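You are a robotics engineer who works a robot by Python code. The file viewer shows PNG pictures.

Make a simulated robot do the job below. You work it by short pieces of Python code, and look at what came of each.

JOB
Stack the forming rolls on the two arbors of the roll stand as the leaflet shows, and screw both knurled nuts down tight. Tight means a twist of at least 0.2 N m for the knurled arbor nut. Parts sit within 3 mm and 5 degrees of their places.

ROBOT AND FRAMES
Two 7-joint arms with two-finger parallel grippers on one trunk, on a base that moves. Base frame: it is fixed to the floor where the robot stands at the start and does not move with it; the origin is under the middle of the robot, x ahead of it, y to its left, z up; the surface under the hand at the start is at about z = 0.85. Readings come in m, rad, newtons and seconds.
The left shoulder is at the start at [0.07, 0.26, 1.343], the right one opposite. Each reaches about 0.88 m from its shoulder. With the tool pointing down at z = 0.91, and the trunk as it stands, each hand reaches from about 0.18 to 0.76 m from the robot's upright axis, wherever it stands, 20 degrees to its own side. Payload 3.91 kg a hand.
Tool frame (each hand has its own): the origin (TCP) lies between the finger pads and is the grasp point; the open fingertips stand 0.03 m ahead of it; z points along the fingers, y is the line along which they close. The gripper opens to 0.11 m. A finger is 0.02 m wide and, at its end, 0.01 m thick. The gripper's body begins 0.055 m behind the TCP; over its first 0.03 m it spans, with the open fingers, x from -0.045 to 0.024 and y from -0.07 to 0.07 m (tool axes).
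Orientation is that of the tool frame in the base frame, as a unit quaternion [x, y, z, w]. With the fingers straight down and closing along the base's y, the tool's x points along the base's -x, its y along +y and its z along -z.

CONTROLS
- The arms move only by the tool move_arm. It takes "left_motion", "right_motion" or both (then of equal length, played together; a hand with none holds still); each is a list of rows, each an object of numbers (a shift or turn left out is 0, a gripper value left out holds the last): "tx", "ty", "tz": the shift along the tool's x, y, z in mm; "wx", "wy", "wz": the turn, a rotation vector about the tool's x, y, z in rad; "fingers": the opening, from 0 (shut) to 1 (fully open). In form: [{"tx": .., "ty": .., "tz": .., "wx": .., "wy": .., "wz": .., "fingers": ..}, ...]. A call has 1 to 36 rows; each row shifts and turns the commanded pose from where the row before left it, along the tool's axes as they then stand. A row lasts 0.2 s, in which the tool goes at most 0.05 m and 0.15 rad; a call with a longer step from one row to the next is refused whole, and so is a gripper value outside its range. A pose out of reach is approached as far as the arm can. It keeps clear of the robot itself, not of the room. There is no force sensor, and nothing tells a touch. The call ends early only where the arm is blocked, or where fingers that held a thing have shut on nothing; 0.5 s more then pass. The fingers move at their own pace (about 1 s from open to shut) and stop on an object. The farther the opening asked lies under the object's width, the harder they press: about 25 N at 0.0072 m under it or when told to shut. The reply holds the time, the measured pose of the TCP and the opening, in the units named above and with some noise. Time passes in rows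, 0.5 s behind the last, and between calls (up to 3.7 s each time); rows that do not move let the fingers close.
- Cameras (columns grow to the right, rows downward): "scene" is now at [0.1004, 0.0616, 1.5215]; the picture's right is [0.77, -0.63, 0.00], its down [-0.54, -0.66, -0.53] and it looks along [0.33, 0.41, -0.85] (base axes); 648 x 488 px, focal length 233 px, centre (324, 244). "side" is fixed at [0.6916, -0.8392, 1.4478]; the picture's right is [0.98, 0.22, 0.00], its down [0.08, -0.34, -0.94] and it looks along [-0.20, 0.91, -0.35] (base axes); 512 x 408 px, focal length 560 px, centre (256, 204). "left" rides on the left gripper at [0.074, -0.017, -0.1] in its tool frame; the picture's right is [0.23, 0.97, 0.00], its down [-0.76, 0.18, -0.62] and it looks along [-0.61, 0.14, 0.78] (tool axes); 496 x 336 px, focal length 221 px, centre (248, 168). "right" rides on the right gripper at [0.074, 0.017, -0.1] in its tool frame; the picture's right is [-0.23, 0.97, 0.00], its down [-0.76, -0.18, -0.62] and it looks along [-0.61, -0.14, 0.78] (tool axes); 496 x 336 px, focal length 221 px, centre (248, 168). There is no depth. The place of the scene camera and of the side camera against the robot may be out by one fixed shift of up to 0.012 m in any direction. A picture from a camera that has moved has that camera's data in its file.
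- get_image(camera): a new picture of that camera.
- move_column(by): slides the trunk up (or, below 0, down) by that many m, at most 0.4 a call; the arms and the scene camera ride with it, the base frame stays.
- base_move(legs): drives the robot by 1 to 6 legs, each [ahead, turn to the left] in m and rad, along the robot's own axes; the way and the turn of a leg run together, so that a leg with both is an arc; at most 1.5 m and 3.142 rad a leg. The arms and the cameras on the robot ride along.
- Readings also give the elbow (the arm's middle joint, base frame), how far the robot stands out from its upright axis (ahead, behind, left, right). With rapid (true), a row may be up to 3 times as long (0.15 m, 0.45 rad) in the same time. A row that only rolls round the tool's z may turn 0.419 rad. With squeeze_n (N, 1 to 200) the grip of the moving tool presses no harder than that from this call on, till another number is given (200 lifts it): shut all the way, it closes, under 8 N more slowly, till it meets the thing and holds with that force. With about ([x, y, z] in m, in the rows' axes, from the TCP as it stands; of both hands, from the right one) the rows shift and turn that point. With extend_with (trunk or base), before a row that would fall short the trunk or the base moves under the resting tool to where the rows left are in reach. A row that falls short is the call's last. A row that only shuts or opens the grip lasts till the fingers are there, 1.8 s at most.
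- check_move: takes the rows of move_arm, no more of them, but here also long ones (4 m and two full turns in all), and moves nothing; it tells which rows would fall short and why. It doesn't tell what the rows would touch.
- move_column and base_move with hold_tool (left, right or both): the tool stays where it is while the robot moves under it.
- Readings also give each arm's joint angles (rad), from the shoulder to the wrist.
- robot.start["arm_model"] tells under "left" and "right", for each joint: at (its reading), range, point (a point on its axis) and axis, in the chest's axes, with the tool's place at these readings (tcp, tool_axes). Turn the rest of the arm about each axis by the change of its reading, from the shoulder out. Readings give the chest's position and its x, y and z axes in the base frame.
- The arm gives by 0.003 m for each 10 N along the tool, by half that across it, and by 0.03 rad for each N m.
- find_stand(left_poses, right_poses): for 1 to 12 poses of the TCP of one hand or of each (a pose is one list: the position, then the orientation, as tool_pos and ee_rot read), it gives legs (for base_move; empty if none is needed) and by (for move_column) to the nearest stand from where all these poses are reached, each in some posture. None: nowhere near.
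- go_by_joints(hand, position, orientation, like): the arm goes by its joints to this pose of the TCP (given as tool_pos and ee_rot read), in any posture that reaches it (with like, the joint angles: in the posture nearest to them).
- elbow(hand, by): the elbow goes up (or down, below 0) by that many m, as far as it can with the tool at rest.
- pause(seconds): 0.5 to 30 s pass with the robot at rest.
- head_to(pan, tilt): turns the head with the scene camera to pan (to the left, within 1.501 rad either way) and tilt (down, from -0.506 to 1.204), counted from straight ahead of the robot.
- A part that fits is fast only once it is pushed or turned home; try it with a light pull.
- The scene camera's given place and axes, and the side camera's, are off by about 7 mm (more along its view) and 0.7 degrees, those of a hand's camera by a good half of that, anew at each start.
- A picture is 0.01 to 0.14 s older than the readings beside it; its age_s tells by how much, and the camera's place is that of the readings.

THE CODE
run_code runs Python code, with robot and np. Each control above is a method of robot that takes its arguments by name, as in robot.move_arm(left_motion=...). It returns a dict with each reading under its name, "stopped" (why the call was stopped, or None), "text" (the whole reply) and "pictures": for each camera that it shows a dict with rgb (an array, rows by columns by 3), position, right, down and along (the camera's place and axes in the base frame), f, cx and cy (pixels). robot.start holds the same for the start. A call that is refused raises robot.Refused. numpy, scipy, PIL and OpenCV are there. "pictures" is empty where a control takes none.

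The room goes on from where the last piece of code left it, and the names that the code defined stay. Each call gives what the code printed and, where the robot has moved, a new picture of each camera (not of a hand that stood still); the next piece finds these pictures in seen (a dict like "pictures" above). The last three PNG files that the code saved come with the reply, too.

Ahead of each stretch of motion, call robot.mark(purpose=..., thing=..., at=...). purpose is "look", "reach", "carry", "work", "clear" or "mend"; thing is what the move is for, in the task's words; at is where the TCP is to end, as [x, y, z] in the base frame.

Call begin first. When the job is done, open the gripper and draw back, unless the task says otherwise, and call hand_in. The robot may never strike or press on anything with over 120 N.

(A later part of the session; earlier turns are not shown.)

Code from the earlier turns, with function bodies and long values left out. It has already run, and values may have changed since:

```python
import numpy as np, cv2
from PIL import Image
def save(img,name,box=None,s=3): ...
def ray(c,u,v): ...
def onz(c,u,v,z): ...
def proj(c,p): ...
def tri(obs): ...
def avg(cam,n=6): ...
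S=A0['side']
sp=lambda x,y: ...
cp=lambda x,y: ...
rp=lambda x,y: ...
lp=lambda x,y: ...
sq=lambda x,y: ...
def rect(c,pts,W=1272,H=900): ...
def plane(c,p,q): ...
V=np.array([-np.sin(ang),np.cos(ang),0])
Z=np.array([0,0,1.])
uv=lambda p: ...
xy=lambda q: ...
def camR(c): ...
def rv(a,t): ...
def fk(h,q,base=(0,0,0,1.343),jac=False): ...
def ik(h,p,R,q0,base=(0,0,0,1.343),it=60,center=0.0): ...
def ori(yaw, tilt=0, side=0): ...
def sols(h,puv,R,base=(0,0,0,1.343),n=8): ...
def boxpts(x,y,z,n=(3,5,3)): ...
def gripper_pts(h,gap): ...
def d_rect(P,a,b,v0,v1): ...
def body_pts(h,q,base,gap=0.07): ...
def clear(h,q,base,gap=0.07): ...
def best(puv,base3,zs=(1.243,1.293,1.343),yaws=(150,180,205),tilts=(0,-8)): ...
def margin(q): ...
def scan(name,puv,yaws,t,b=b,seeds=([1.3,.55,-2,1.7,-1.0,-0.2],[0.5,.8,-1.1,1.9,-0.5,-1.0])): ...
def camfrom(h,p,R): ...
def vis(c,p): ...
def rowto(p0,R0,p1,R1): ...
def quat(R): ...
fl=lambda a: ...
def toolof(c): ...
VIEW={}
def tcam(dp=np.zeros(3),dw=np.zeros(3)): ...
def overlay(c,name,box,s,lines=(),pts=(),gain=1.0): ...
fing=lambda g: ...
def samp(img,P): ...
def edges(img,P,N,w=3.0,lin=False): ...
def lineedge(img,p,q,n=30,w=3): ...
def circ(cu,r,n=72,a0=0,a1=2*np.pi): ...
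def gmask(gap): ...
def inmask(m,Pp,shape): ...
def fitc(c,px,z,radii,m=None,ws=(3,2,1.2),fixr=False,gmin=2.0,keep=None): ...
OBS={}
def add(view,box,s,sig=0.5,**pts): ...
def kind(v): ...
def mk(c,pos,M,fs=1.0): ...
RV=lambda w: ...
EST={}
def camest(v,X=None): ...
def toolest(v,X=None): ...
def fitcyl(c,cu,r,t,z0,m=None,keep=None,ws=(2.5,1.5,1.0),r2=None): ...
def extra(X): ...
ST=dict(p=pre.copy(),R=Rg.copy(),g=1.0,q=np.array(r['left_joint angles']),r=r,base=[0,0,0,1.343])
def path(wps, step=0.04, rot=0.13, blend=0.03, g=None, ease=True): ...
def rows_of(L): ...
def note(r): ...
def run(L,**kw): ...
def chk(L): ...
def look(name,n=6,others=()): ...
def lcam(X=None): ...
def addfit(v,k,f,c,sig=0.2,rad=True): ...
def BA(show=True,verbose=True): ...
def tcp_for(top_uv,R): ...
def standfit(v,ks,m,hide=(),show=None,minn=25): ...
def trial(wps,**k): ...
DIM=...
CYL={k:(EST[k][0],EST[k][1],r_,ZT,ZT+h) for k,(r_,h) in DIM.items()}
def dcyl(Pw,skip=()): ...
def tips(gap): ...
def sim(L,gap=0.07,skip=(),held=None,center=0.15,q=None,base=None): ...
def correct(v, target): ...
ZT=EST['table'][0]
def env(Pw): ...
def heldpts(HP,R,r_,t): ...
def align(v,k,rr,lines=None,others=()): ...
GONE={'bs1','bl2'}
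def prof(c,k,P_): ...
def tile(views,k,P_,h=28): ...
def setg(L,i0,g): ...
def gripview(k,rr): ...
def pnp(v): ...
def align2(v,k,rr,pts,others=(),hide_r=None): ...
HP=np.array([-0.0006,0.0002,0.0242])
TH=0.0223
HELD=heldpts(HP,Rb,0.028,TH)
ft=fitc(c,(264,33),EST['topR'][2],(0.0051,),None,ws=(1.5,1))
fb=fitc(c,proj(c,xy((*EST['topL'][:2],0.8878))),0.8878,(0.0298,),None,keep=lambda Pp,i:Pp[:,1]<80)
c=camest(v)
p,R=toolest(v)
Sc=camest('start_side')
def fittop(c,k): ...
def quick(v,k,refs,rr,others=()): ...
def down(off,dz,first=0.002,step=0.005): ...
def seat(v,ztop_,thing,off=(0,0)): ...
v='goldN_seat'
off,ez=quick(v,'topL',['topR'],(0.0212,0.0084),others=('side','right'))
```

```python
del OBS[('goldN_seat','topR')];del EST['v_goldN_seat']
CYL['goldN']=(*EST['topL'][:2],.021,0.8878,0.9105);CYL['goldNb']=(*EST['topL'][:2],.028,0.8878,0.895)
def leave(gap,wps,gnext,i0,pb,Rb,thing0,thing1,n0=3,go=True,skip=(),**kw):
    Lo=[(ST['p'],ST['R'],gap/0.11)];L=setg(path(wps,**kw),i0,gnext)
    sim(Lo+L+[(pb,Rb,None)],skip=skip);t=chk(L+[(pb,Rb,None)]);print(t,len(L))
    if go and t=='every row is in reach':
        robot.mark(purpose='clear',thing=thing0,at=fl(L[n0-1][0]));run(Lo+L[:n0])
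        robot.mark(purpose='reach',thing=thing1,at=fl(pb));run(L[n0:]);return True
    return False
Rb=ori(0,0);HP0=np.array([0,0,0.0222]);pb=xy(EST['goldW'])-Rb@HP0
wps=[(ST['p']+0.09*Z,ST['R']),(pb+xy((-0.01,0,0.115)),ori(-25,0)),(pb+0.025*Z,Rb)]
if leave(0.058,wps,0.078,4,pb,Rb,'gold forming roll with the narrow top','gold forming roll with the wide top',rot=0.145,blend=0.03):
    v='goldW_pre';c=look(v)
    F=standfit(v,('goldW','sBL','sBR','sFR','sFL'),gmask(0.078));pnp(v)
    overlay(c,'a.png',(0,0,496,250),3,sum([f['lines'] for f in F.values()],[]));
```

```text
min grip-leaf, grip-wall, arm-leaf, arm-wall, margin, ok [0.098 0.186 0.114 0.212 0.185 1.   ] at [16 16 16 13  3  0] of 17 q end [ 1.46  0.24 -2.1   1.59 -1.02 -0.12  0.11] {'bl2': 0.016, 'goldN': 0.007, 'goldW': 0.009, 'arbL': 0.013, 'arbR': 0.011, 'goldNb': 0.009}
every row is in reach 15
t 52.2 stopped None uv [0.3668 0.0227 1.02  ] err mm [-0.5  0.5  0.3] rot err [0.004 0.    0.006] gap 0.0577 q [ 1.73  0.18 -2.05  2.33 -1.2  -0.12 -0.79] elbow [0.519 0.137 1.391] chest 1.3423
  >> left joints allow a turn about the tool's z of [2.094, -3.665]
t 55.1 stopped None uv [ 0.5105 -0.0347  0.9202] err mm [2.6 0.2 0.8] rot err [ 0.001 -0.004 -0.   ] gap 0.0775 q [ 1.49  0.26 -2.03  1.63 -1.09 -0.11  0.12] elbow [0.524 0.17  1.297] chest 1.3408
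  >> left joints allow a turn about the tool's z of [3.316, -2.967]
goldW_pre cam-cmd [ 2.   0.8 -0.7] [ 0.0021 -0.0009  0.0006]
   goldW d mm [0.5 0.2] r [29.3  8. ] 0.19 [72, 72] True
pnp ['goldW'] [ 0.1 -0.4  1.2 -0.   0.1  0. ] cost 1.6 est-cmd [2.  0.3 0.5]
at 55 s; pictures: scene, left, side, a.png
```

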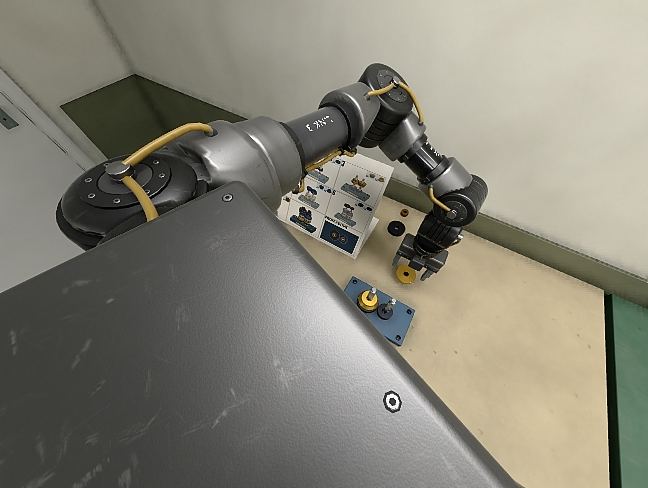

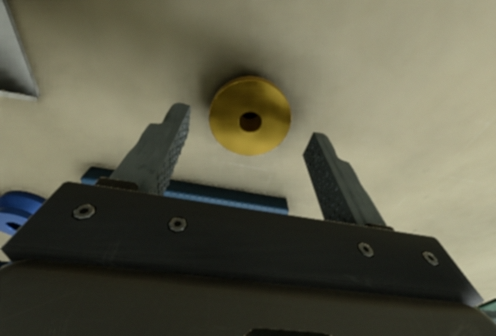

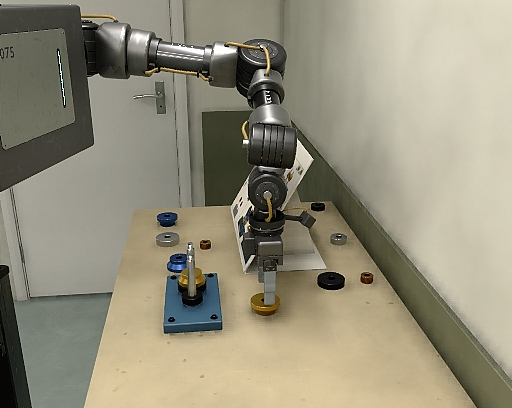

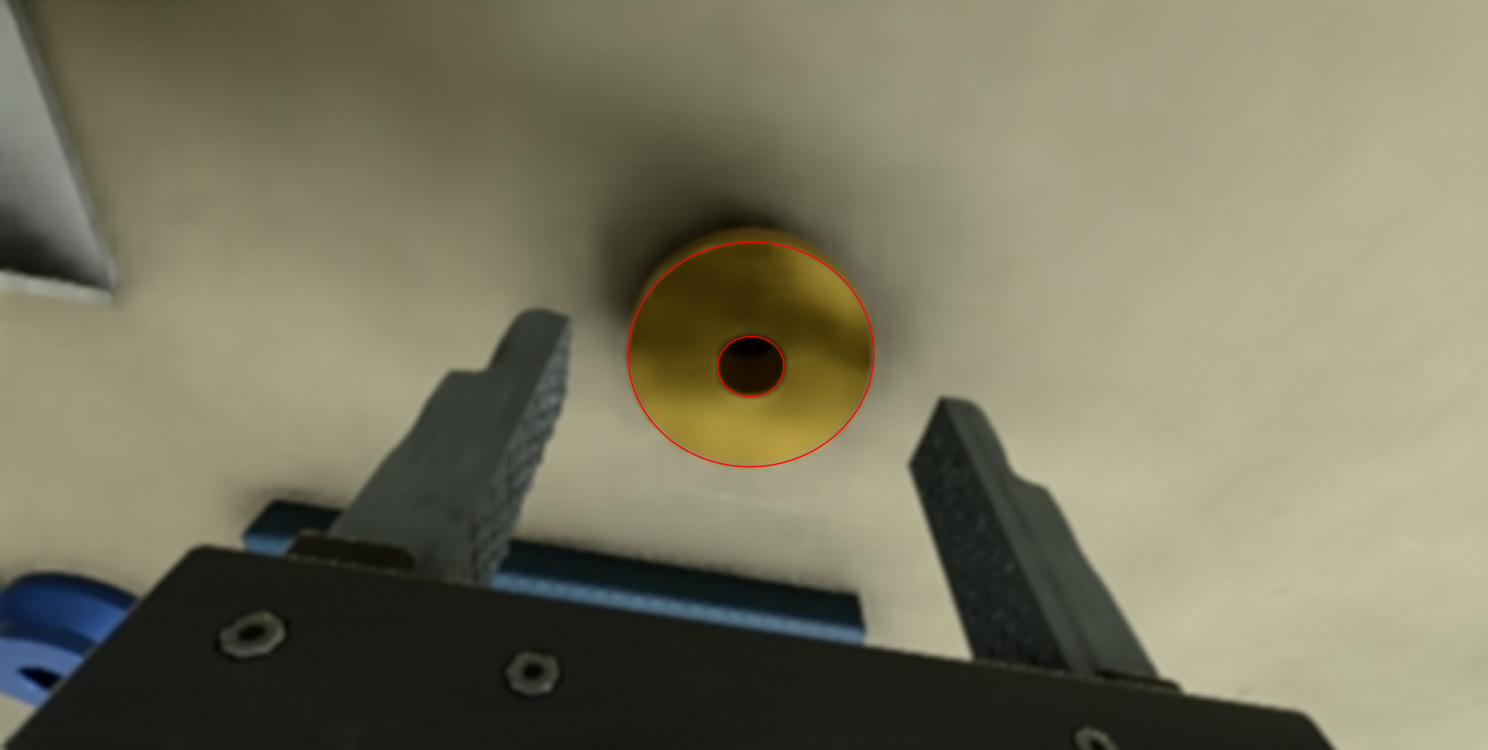

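```python
def grasp(v,k,Rb,HP0,thing,rr,g=None):
    pb=correct(v,xy(EST[k])-Rb@HP0)
    robot.mark(purpose='reach',thing=thing,at=fl(pb))
    L=path([(pb+0.013*Z,Rb),(pb,Rb)],step=0.014,blend=0.005)
    if g: L=setg(L,0,g)
    run(L+[(pb,Rb,0.0)])
    return gripview(k,rr)
hp,f,f2=grasp(v,'goldW',Rb,np.array([0,0,0.0212]),'gold forming roll with the wide top',(0.0295,0.0082))
```

```text
t 57.6 stopped None uv [ 0.5069 -0.0349  0.8939] err mm [1.  0.2 1. ] rot err [ 0.003 -0.004 -0.   ] gap 0.0594 q [ 1.43  0.25 -2.05  1.58 -1.06 -0.13  0.09] elbow [0.523 0.168 1.278] chest 1.3408
  >> left joints allow a turn about the tool's z of [3.316, -2.967]
goldW_grip cam-cmd [0.4 1.1 0.6] [ 0.0032 -0.0038  0.0006]
[ 0.5069 -0.0348  0.8722] was [ 0.5079 -0.0349  0.8722] [0.0297 0.008 ] [251.6149 138.7505] [51, 72] 0.1487490934535495
hole [251.5394 138.7199] [0.008] 0.1560555481955012
in tool [0.0003 0.0003 0.0216]
at 58 s; pictures: scene, left, side, a.png
```

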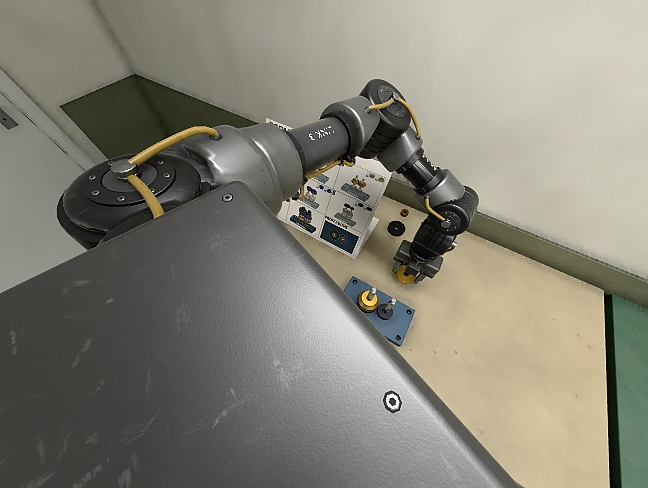

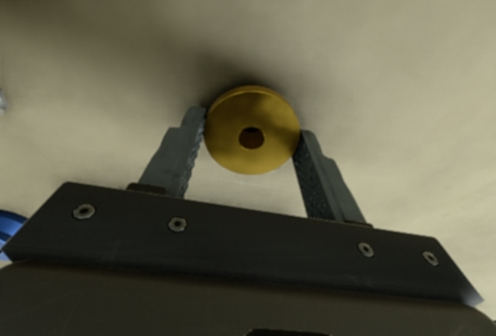

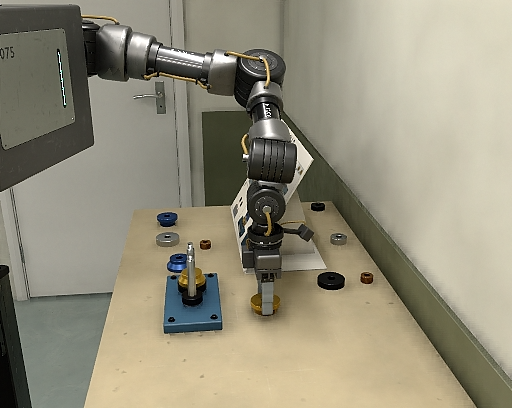

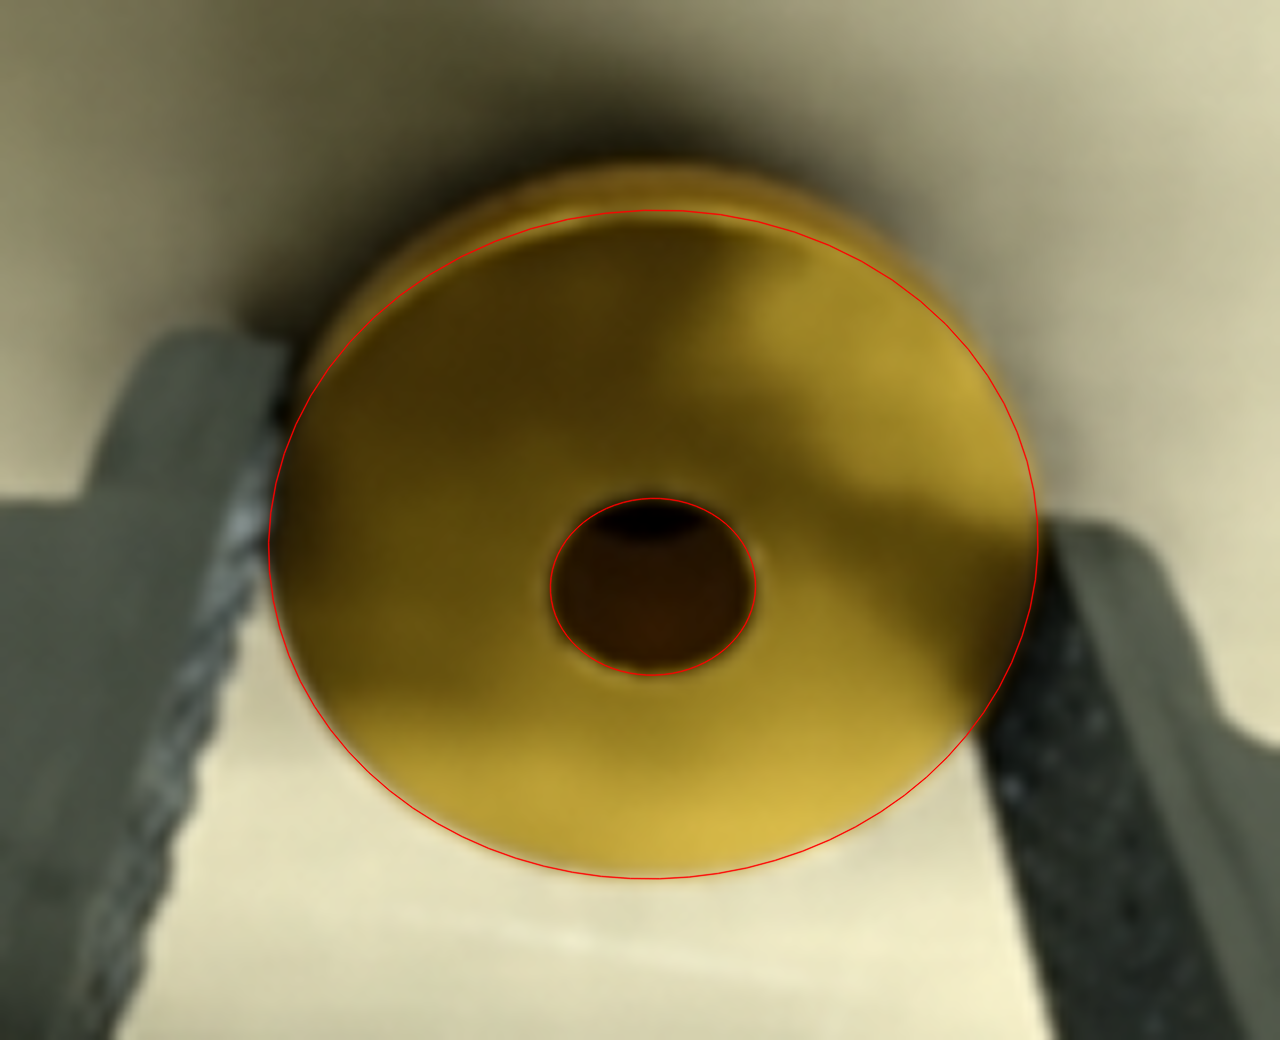

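```python
def hp_at(px,zt):
    o,d=ray(lcam(),*px);return o+d*(zt-o[2])/d[2]
def carry(k,arb,Ra,zseat,thing,via,go=True,gap0=0.004,**kw):
    p4=tcp_for((*EST[arb][:2],EST[arb][2]+TH+gap0),Ra)-xy((0.001,0.0,0.0003));p5=tcp_for((*EST[arb][:2],zseat),Ra)
    L=path(via(p4)+[(p4+0.02*Z,Ra),(p4,Ra)],**kw);Ld=[(p4+(p5-p4)*t,Ra,None) for t in (.33,.66,1)];g=ST['r']['left_finger_gap']
    q=sim(L,g,skip=(k,),held=HELD);sim(Ld,g,skip=(k,),held=HELD,q=q);t=chk(L+Ld);print(t,len(L))
    if go and t=='every row is in reach':
        robot.mark(purpose='carry',thing=thing,at=fl(p5));run(L);return True
    return False
HP=hp_at(f['px'],0.0212);print(HP);TH=0.0226;HELD=heldpts(HP,Rb,0.0297,0.009);GONE.add('goldW');Ra=ori(80,0)
thing='gold forming roll with the wide top'
if carry('goldW','topR',Ra,0.9105,thing,lambda p4:[(ST['p']+0.02*Z,ori(3,0)),(ST['p']+xy((-0.01,0,0.145)),ori(45,0))],step=0.035,rot=0.14,blend=0.05):
    off,ez=quick('goldW_over','topR',['topL'],(0.0296,0.0082))
```

```text
[0.0005 0.0003 0.0212]
min grip-leaf, grip-wall, arm-leaf, arm-wall, margin, ok [0.094 0.192 0.118 0.21  0.223 1.   ] at [ 3  0  0  4 10  0] of 12 q end [ 1.74  0.13 -2.02  2.27 -1.14 -0.13  2.23] {'arbL': 0.024}
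min grip-leaf, grip-wall, arm-leaf, arm-wall, margin, ok [0.166 0.366 0.167 0.223 0.29  1.   ] at [2 2 2 1 0 0] of 3 q end [ 1.53  0.11 -2.14  2.1  -1.08 -0.31  2.07] {'bs1': 0.016, 'bl2': 0.014, 'goldN': 0.003, 'arbL': 0.016, 'arbR': 0.011, 'goldNb': 0.006}
every row is in reach 12
t 60.4 stopped None uv [ 0.3634 -0.0241  1.0245] err mm [1.  1.3 0.5] rot err [0.001 0.002 0.001] gap 0.0594 q [ 1.7   0.15 -1.97  2.27 -1.2  -0.14  2.22] elbow [0.515 0.127 1.378] chest 1.3415
  >> left joints allow a turn about the tool's z of [5.236, -0.698]
goldW_over cam-cmd [ 1.3  2.  -0.1] [0.002  0.0031 0.0022]
   topL d mm [0.1 0.2] r [4.9] 0.15 [67]
pnp ['topL'] [-0.1 -0.6  0.3 -0.   0.   0. ] cost 0.5 est-cmd [1.1 1.5 0.3]
offset [ -0.0552  -1.5276 -26.5715]
at 60 s; pictures: scene, left, side, a.png
```

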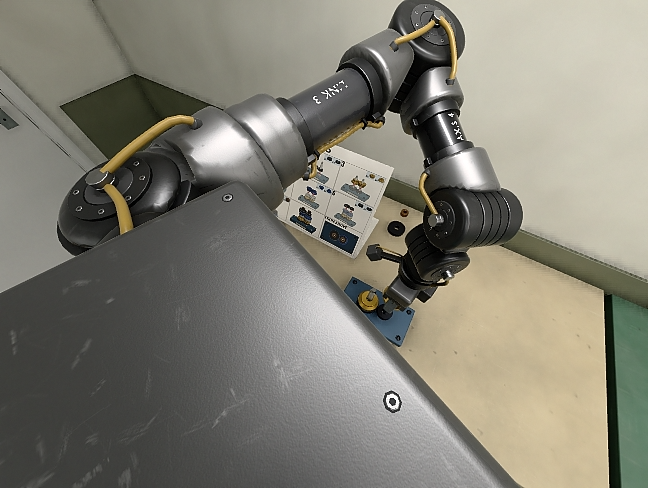

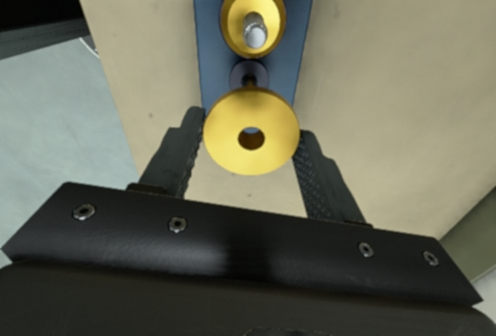

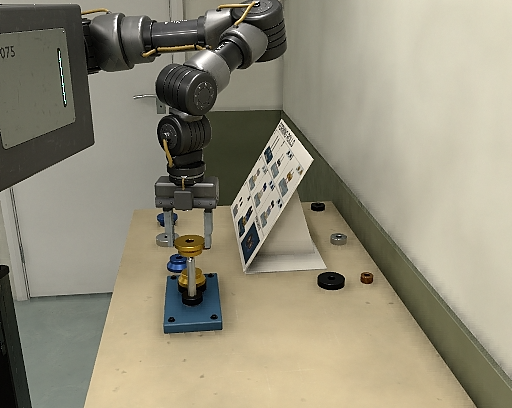

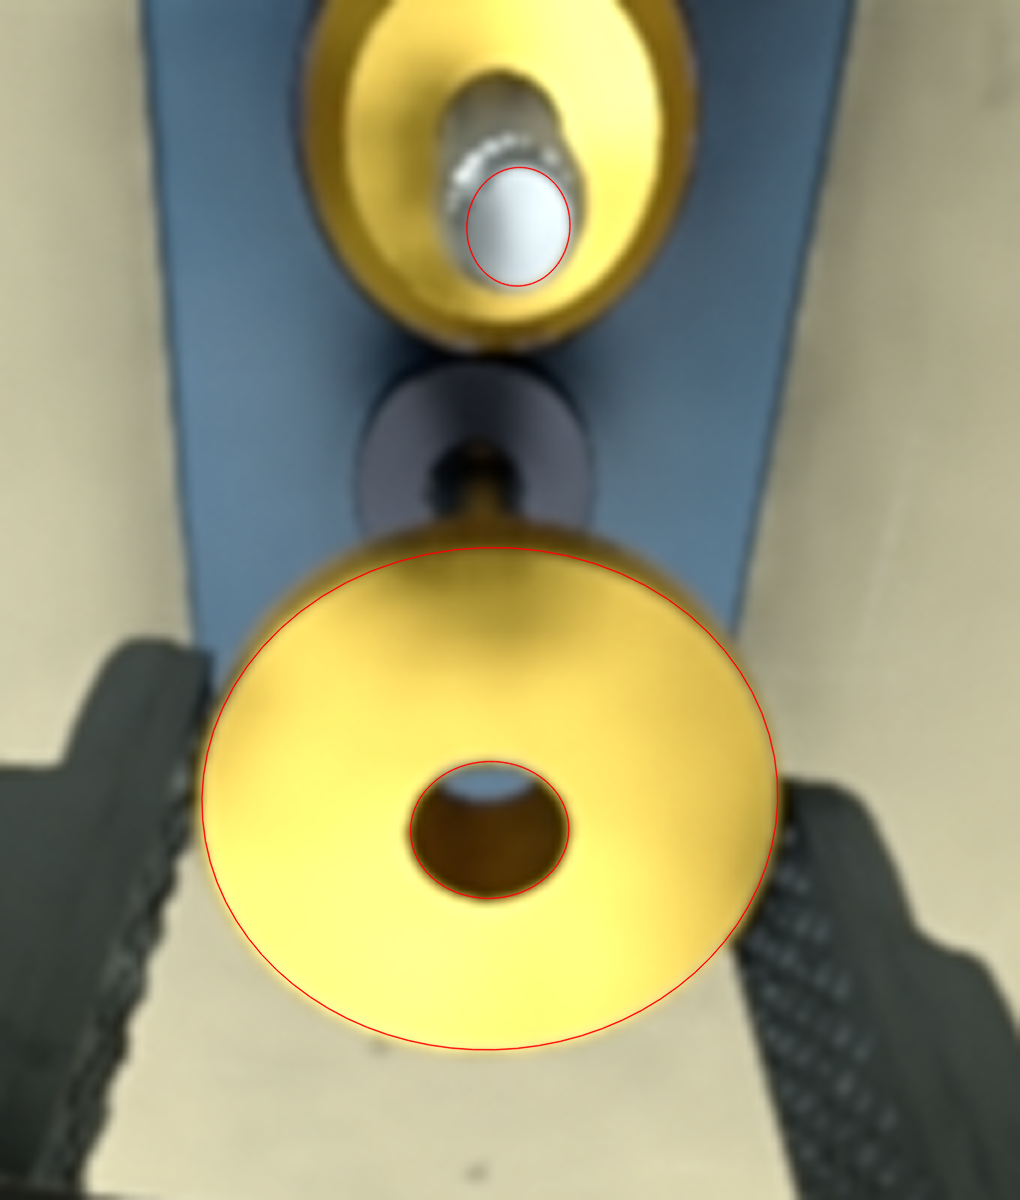

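```python
def thread(k,arb,refs,rr,off,zseat,thing):
    down(off,-off[2]-TH+0.0095)
    off,ez=quick(k+'_on',arb,refs,rr)
    if not(np.hypot(*off[:2])<0.0016 and abs(ez)<0.0022): print('STOP 1');return
    down(off*0.9,0.0135,first=0.001,step=0.0045)
    off,ez=quick(k+'_on2',arb,refs,rr)
    a,b_=[VIEW[k+s]['rgb'] for s in ('_on','_on2')];fs=[]
    for s in ('_on','_on2'):
        c=camest(k+s);p,R=toolest(k+s);fs.append(fitc(c,proj(lcam(),HP),(p+R@HP)[2],rr[:1],gmask(ST['r']['left_finger_gap']),fixr=True,keep=lambda Pp,i:Pp[:,1]>140)['px'])
    print('slip px',fs[1]-fs[0])
    if not(np.hypot(*off[:2])<0.0013 and abs(ez)<0.002 and np.linalg.norm(fs[1]-fs[0])<1.2): print('STOP 2');return
    seat(k+'_on2',zseat-0.0005,thing,off*0.5)
    v=k+'_seat';c=look(v,others=('side','right'));p,R=toolest(v);print('top at',uv(p+R@HP),'expected',zseat)
    overlay(c,'a.png',(170,0,340,200),5,[proj(c,circ(uv(p+R@HP),r_,73,0,6.37)) for r_ in rr],gain=1.1)
    Image.fromarray(np.hstack([overlay(VIEW[v+'_side'],None,(150,230,240,330),7),overlay(VIEW[v+'_right'],None,(125,0,235,100),7)])).save('b.png')
thread('goldW','topR',['topL'],(0.0296,0.0082),off,0.9105,thing)
```

```text
t 61.5 stopped None uv [ 0.363  -0.0274  1.0122] err mm [ 0.6 -0.4  1.7] rot err [0.001 0.002 0.001] gap 0.0594 q [ 1.67  0.14 -1.98  2.25 -1.2  -0.17  2.21] elbow [0.516 0.122 1.368] chest 1.343
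  >> left joints allow a turn about the tool's z of [5.061, -0.698]
goldW_on cam-cmd [0.4 1.2 2.9] [-0.      0.0019  0.0013]
   topL d mm [-0.5 -0.5] r [5.1] 0.07 [69]
pnp ['topL'] [ 0.6 -0.1 -0.8  0.1 -0.  -0.1] cost 2.4 est-cmd [0.9 0.9 2.2]
offset [  0.1344   0.6257 -14.9941]
t 62.8 stopped None uv [ 0.3628 -0.026   0.9984] err mm [0.3 0.4 1.4] rot err [-0.002  0.001  0.001] gap 0.0594 q [ 1.64  0.14 -2.    2.23 -1.2  -0.2   2.19] elbow [0.516 0.121 1.356] chest 1.343
  >> left joints allow a turn about the tool's z of [5.061, -0.698]
goldW_on2 cam-cmd [ 1.  -0.   1.2] [-0.0013  0.0025  0.0036]
   topL d mm [ 0.1 -0.9] r [5.1] 0.09 [72]
pnp ['topL'] [-0.7  0.8 -0.   0.   0.   0. ] cost 1.3 est-cmd [0.6 0.9 1.2]
offset [ 0.3357 -0.0313 -0.5242]
slip px [0.066  0.0833]
t 64.7 stopped None uv [ 0.3634 -0.0266  0.9323] err mm [ 0.8 -0.2  2.3] rot err [0.001 0.002 0.001] gap 0.0594 q [ 1.49  0.14 -2.08  2.09 -1.14 -0.32  2.06] elbow [0.515 0.126 1.297] chest 1.3423
  >> left joints allow a turn about the tool's z of [5.061, -0.873]
goldW_seat cam-cmd [0.6 0.4 2.8] [0.0005 0.0014 0.003 ]
top at [ 0.3637 -0.0258  0.9113] expected 0.9105
at 65 s; pictures: scene, left, side, a.png, b.png
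```

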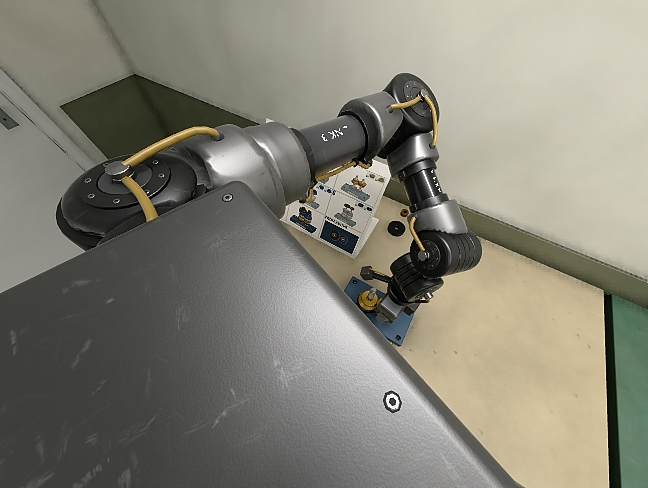

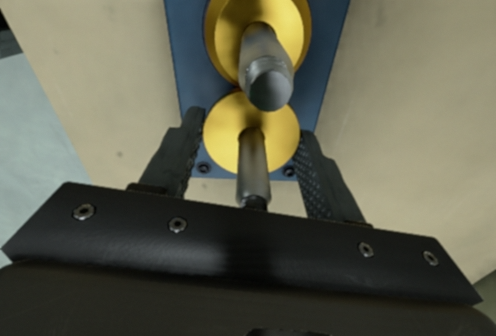

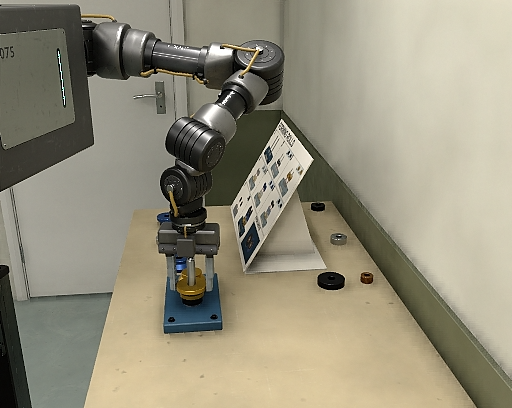

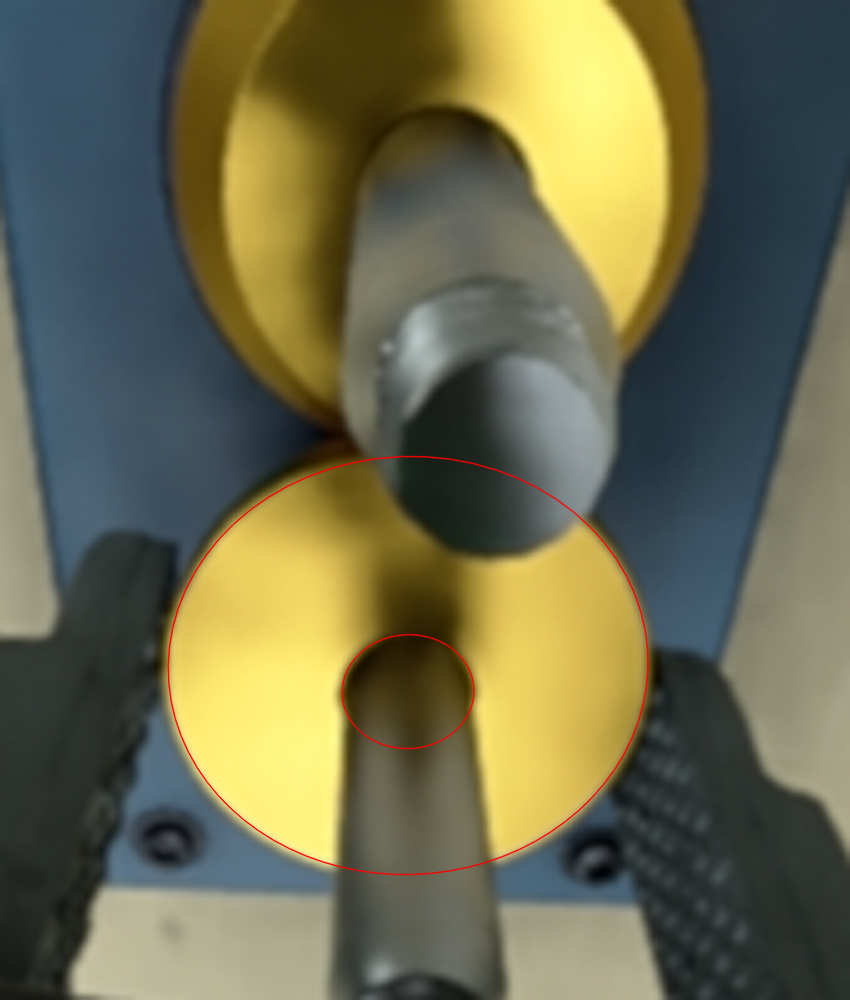

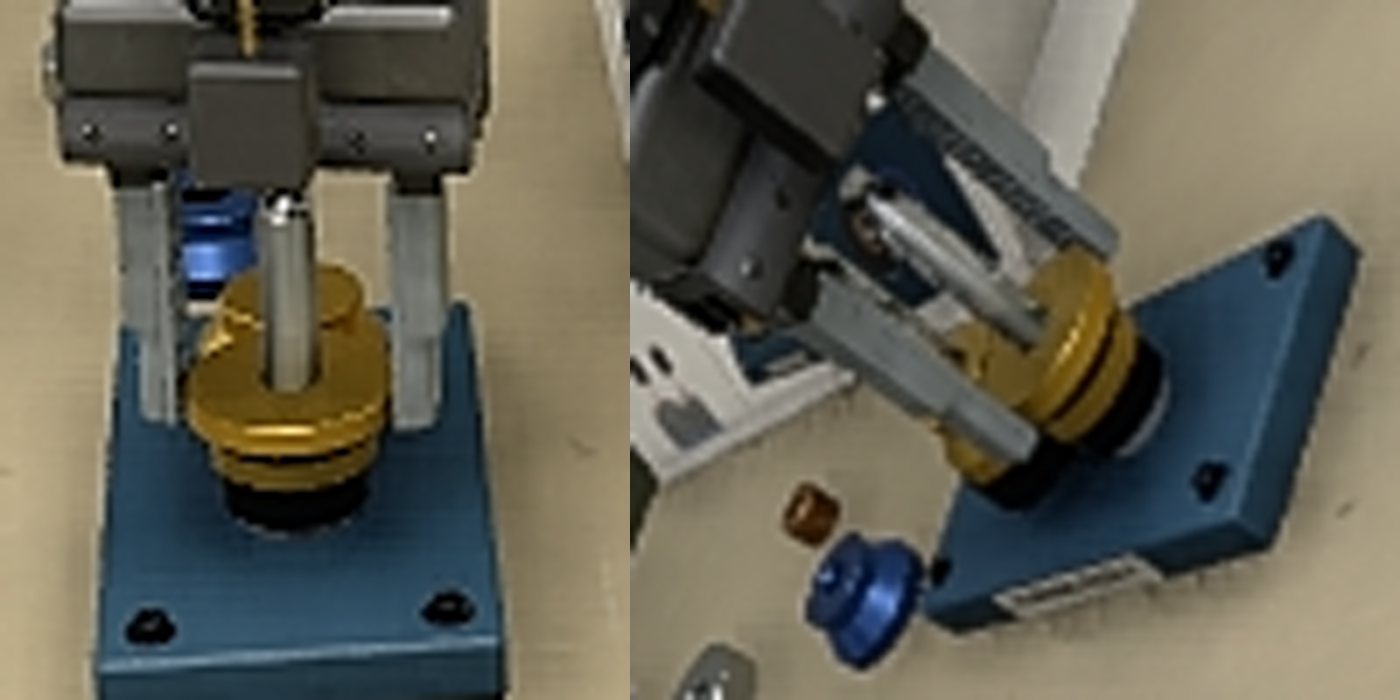

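```python
CYL['goldW']=(*EST['topR'][:2],.0297,0.8878,0.911)
add('goldN_over',(0,0),3,0.7,lBR=(472,347),foot=(17,292));add('goldN_pre',(0,0),3,0.6,foot=(327,412));add('bl2_pre',(0,0),3,0.6,foot=(55,521))
BA(['silS','bs2','lTR','lTL','foot','lBR','silL','blueW','blueN','nut1'],verbose=False)
for k in ('silS','bs2','silL','blueW','blueN','nut1','nut2','bl1'): CYL[k]=(EST[k][0],EST[k][1],DIM[k][0],ZT,EST[k][2])
Sc=camest('start_side');ims=[]
for vv in ('bl2_pre','goldN_pre'):
    G,A=body_pts('left',VIEW[vv]['q'],(0,0,0,1.3425),VIEW[vv]['gapv']);Ls=[]
    for s_ in np.vstack([G[G[:,3]>0],A]):
        a=np.linspace(0,6.3,30);Ls.append(proj(Sc,s_[:3]+s_[3]*(np.outer(np.cos(a),Sc['right'])+np.outer(np.sin(a),Sc['down']))))
    ims.append(overlay(VIEW[vv+'_side'],None,(200,20,410,320),4,Ls,pts=proj(Sc,G[G[:,3]==0,:3])[::3]))
Image.fromarray(np.hstack(ims)).save('a.png')
def evalfar(k,base,yaws,tilts,zt):
    out=[]
    for y in yaws:
        for t in tilts:
            R=ori(y,t);p=xy(EST[k])-R@[0,0,zt]
            q,ok=ik('left',p,R,[1.4,.55,-2.1,0.9,-1.1,0.3,2],base,it=40,center=0.15)
            if ok: c_=clear('left',q,base,0.06);out.append((c_.min().round(3),y,t,c_.round(3),q.round(2)))
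    return sorted(out,key=lambda o:-o[0])
for base in [(0,0,0,1.343),(0,0,0,1.30),(0.05,0,0,1.343),(0.09,0,0,1.343)]:
    print(base)
    for o in evalfar('silS',base,range(130,235,10),(0,-3,-6,-9,-12),0.019)[:5]: print('  ',o)
```

```text
cost 87.3757423127031 648 265
cam_left [-4.2 -1.8  2.6 -6.2 -2.7 -2.  -0. ] +- [0.3 0.2 0.6 1.  1.  1.  2.3]
gap [ 2.3 -0.2 -0.5] +- [0.4 0.4 0.1]
blueN [334.6 177.3 874.4] +- [0.4 0.4 0.6]
blueW [297.7 443.7 874.4] +- [1.  2.8 0.6]
bs2 [735.5 509.1 862.8] +- [1.5 3.4 0.7]
lBR [480.3 125.7 852.3] +- [0.6 0.6 0.9]
lTL [ 627.7  542.2 1114.5] +- [ 2.9 12.7  1.7]
lTR [ 632.4  124.8 1114.5] +- [1.7 2.1 1.7]
nut1 [397.5 278.8 865.4] +- [0.4 0.4 0.7]
silL [302.8 322.6 865.5] +- [0.4 0.4 0.7]
silS [737.1 270.3 865.5] +- [1.1 1.5 0.7]
table [849.9] +- [0.6]
foot [672.4 123.1 852.6] +- [0.5 0.7 0.9]
(0, 0, 0, 1.343)
   (np.float64(0.013), 180, -3, array([0.014, 0.013, 0.013, 0.024]), array([ 1.29,  0.62, -1.85,  0.67, -1.06,  0.16,  2.04]))
   (np.float64(0.01), 190, -6, array([0.01 , 0.013, 0.011, 0.034]), array([ 1.26,  0.68, -1.72,  0.78, -1.07,  0.  ,  2.22]))
   (np.float64(0.01), 200, -6, array([0.017, 0.01 , 0.01 , 0.033]), array([ 1.25,  0.66, -1.68,  0.75, -1.1 , -0.03,  2.36]))
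   (np.float64(0.009), 170, -3, array([0.012, 0.009, 0.014, 0.024]), array([ 1.3 ,  0.62, -1.89,  0.69, -1.04,  0.2 ,  1.89]))
   (np.float64(0.009), 180, 0, array([0.021, 0.009, 0.013, 0.013]), array([ 1.32,  0.53, -2.03,  0.53, -1.05,  0.37,  2.06]))
(0, 0, 0, 1.3)
   (np.float64(0.011), 180, -3, array([0.014, 0.013, 0.011, 0.024]), array([ 1.38,  0.69, -1.85,  0.83, -1.13,  0.13,  2.1 ]))
   (np.float64(0.009), 170, -3, array([0.012, 0.009, 0.011, 0.024]), array([ 1.4 ,  0.69, -1.89,  0.84, -1.11,  0.16,  1.94]))
   (np.float64(0.009), 180, 0, array([0.021, 0.009, 0.013, 0.013]), array([ 1.4 ,  0.62, -1.95,  0.7 , -1.15,  0.26,  2.06]))
   (np.float64(0.009), 190, -3, array([0.018, 0.009, 0.01 , 0.024]), array([ 1.37,  0.68, -1.81,  0.81, -1.15,  0.1 ,  2.25]))
   (np.float64(0.008), 150, -6, array([0.009, 0.008, 0.009, 0.032]), array([ 1.4 ,  0.75, -1.9 ,  0.94, -1.03,  0.15,  1.64]))
(0.05, 0, 0, 1.343)
   (np.float64(0.013), 180, -3, array([0.014, 0.013, 0.021, 0.024]), array([ 1.26,  0.82, -1.75,  1.06, -1.07, -0.02,  2.17]))
   (np.float64(0.011), 210, -9, array([0.019, 0.012, 0.011, 0.04 ]), array([ 1.18,  0.85, -1.59,  1.16, -1.12, -0.25,  2.71]))
   (np.float64(0.01), 190, -6, array([0.01 , 0.013, 0.015, 0.034]), array([ 1.23,  0.85, -1.68,  1.13, -1.07, -0.13,  2.35]))
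   (np.float64(0.01), 200, -6, array([0.017, 0.01 , 0.015, 0.033]), array([ 1.21,  0.84, -1.65,  1.12, -1.1 , -0.15,  2.52]))
   (np.float64(0.01), 200, -9, array([0.01 , 0.014, 0.011, 0.044]), array([ 1.19,  0.87, -1.62,  1.19, -1.08, -0.23,  2.54]))
(0.09, 0, 0, 1.343)
   (np.float64(0.013), 180, -3, array([0.014, 0.013, 0.026, 0.023]), array([ 1.24,  0.93, -1.74,  1.28, -1.06, -0.1 ,  2.25]))
   (np.float64(0.012), 210, -9, array([0.019, 0.012, 0.015, 0.036]), array([ 1.16,  0.95, -1.61,  1.37, -1.11, -0.3 ,  2.8 ]))
   (np.float64(0.01), 190, -6, array([0.01 , 0.013, 0.019, 0.033]), array([ 1.2 ,  0.96, -1.68,  1.34, -1.06, -0.19,  2.43]))
   (np.float64(0.01), 200, -6, array([0.017, 0.01 , 0.019, 0.031]), array([ 1.19,  0.95, -1.65,  1.33, -1.09, -0.21,  2.61]))
   (np.float64(0.01), 200, -9, array([0.01 , 0.014, 0.014, 0.041]), array([ 1.17,  0.97, -1.63,  1.38, -1.07, -0.29,  2.63]))
at 65 s; pictures: a.png
```

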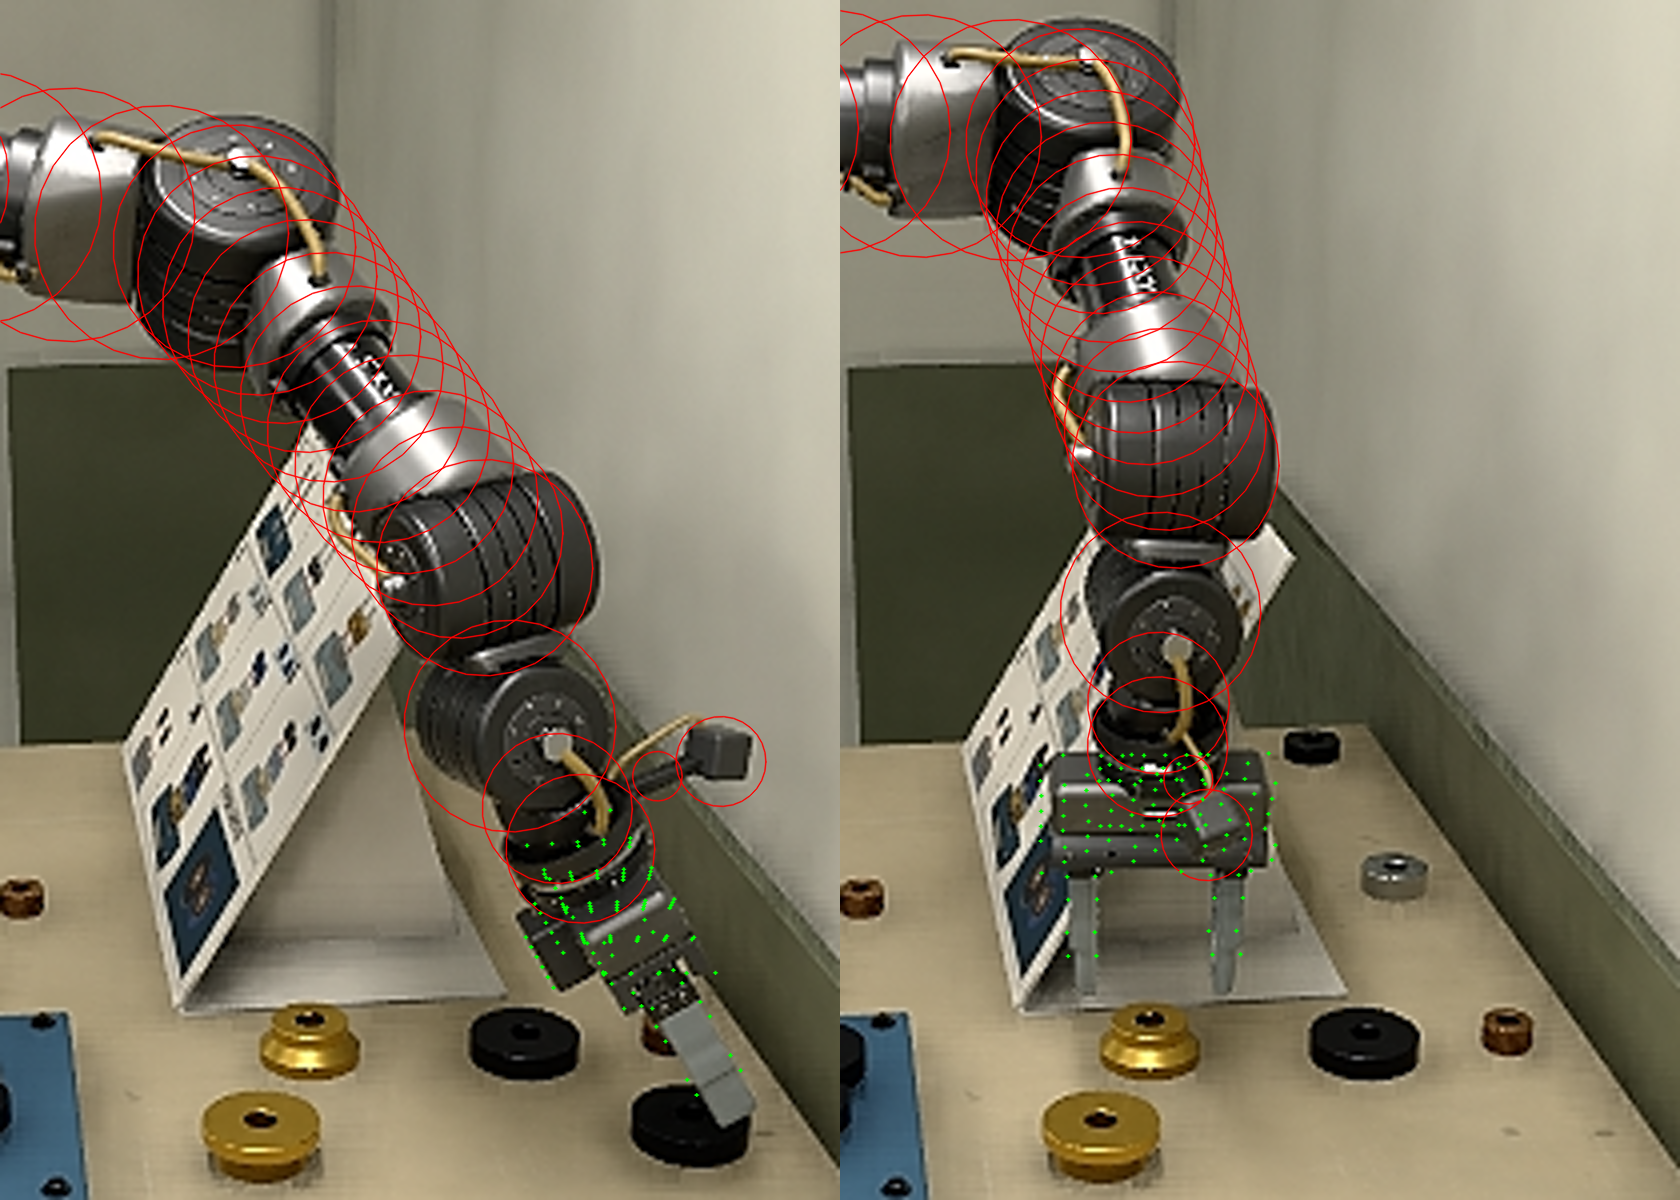

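```python
cg=camest('goldN_over')
print(uv(onz(Sc,120+778/4,100+610/4,ZT+0.002)),uv(onz(cg,131/3,447/3,ZT+0.002)))
n1,d1=plane(Sc,(140+796/5,190+52/5),(140+873/5,190+312/5));n2,d2=plane(cg,(131/3,452/3),(85/3,540/3))
for z in (0.852,0.95,1.0): print(uv(np.linalg.solve(np.array([n1,n2,Z]),[d1,d2,z])),uv(np.linalg.solve(np.array([n1,V,Z]),[d1,0.23,z])))
# dado from the scene camera and the hand camera
Cs=camest('start_scene');Cn=dict(Cs);Cn['rgb']=VIEW['bs1_pre_scene']['rgb'];overlay(Cn,'b.png',(380,160,500,250),10)
overlay(S,'a.png',(270,170,420,300),8)
```

```text
[0.6621 0.2139 0.8512] [0.6688 0.2121 0.8512]
[0.6614 0.2047 0.852 ] [0.6636 0.23   0.852 ]
[0.6316 0.2037 0.95  ] [0.6339 0.23   0.95  ]
[0.6164 0.2032 1.    ] [0.6187 0.23   1.    ]
at 65 s; pictures: b.png, a.png
```

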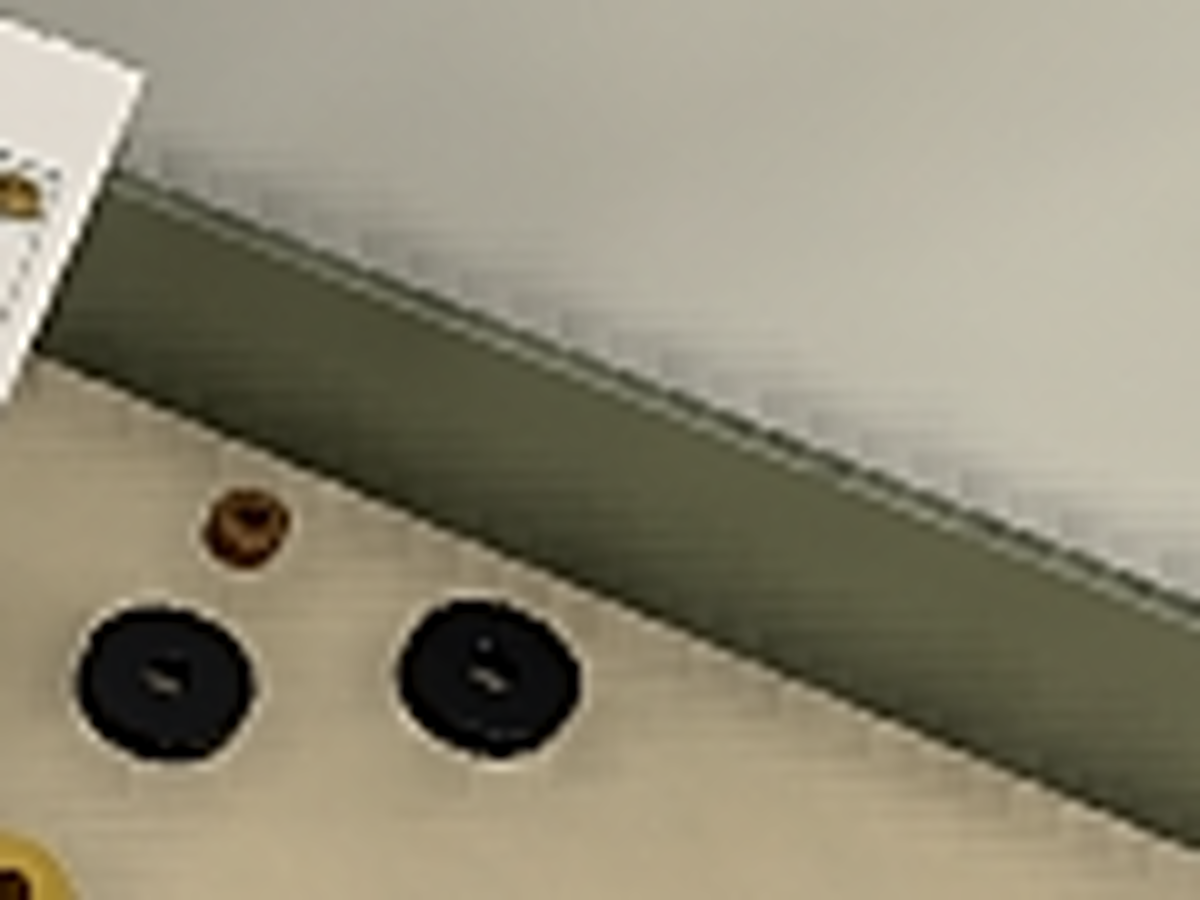

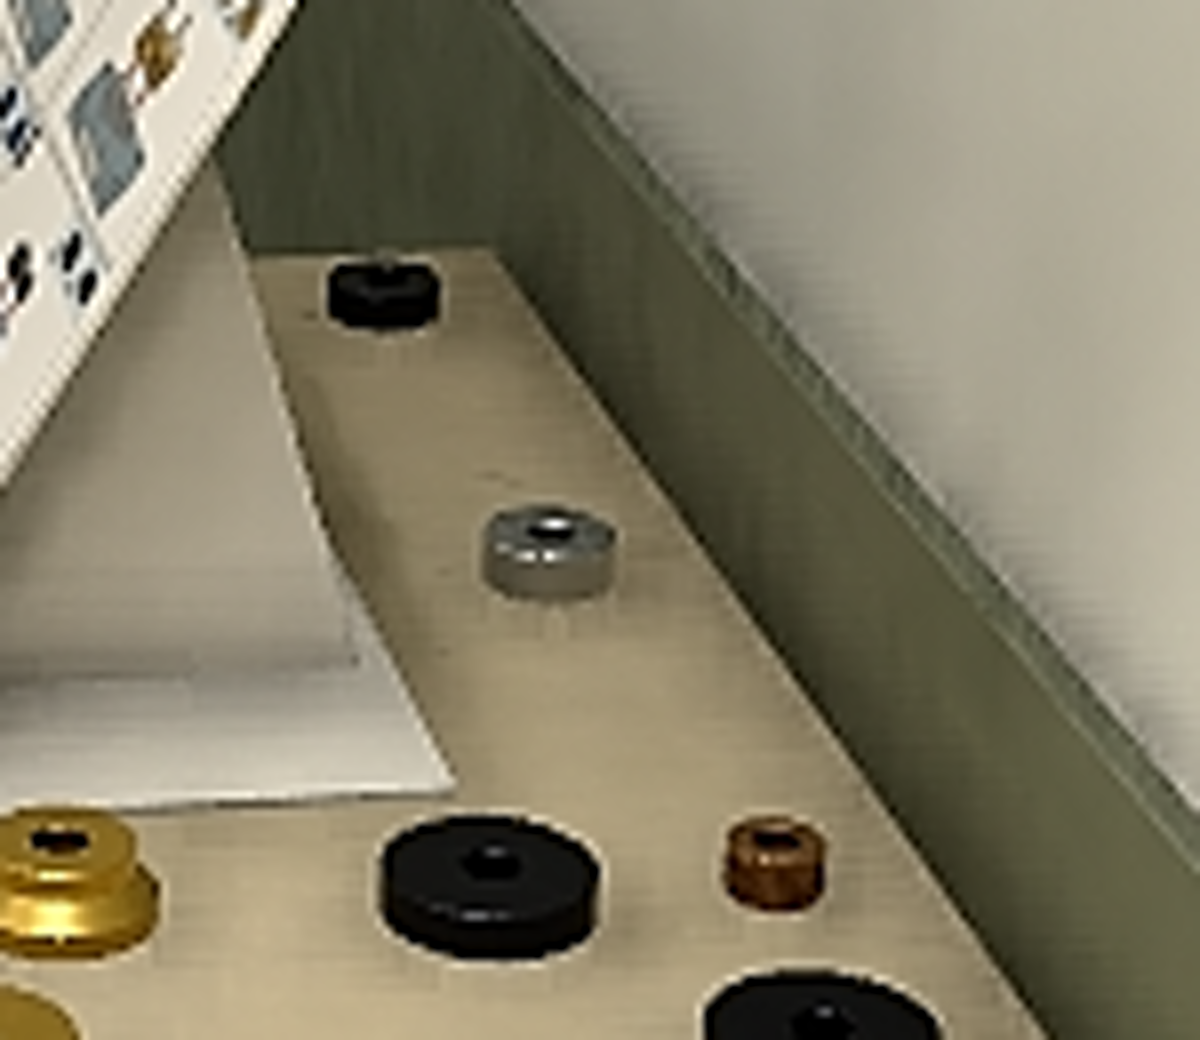

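```python
cl=camest('bl2_pre')
for nm,sc_,sd_,lf_ in [('dado front',((110,185),(1200,620)),((560,78),(1200,868)),((1050,0),(1488,135))),('wall',((115,168),(1200,598)),((510,0),(1200,825)),((1340,5),(1488,55)))]:
    Pl=[plane(Cs,*[(380+x/10,160+y/10) for x,y in sc_]),plane(Sc,*[(270+x/8,170+y/8) for x,y in sd_]),plane(cl,*[(x/3,y/3) for x,y in lf_])]
    for (i,j,v_) in ((0,1,0.05),(0,1,0.2),(0,2,-0.06)):
        print(nm,i,j,uv(np.linalg.solve(np.array([Pl[i][0],Pl[j][0],V]),[Pl[i][1],Pl[j][1],v_])))
for px in ((495,250),(1050,1035)): print(uv(onz(Sc,270+px[0]/8,170+px[1]/8,EST['table'][0])))
# hand camera housing, from the side picture at bl2_pre
p,R=toolest('bl2_pre');overlay(VIEW['bl2_pre_side'],'a.png',(320,180,400,280),11,[proj(Sc,np.array(l)@R.T+p) for l in ([[x,-0.019,-0.085],[x,-0.019,-0.14]] for x in (0.07,0.08,0.09,0.1))]+[proj(Sc,np.array([[x,0.025,-0.055],[x,0.025,-0.105]])@R.T+p) for x in (-0.045,)]+[proj(Sc,np.array([[x,0.058,-0.055],[x,0.058,-0.105]])@R.T+p) for x in (-0.021,0.024)]);
```

```text
dado front 0 1 [0.7934 0.05   0.9413]
dado front 0 1 [0.7971 0.2    0.9377]
dado front 0 2 [ 0.792  -0.06    0.9427]
wall 0 1 [0.7972 0.05   0.9459]
wall 0 1 [0.7987 0.2    0.9441]
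wall 0 2 [ 0.8043 -0.06    0.9401]
[0.7929 0.5706 0.8499]
[ 0.7939 -0.0277  0.8499]
at 65 s; pictures: a.png
```

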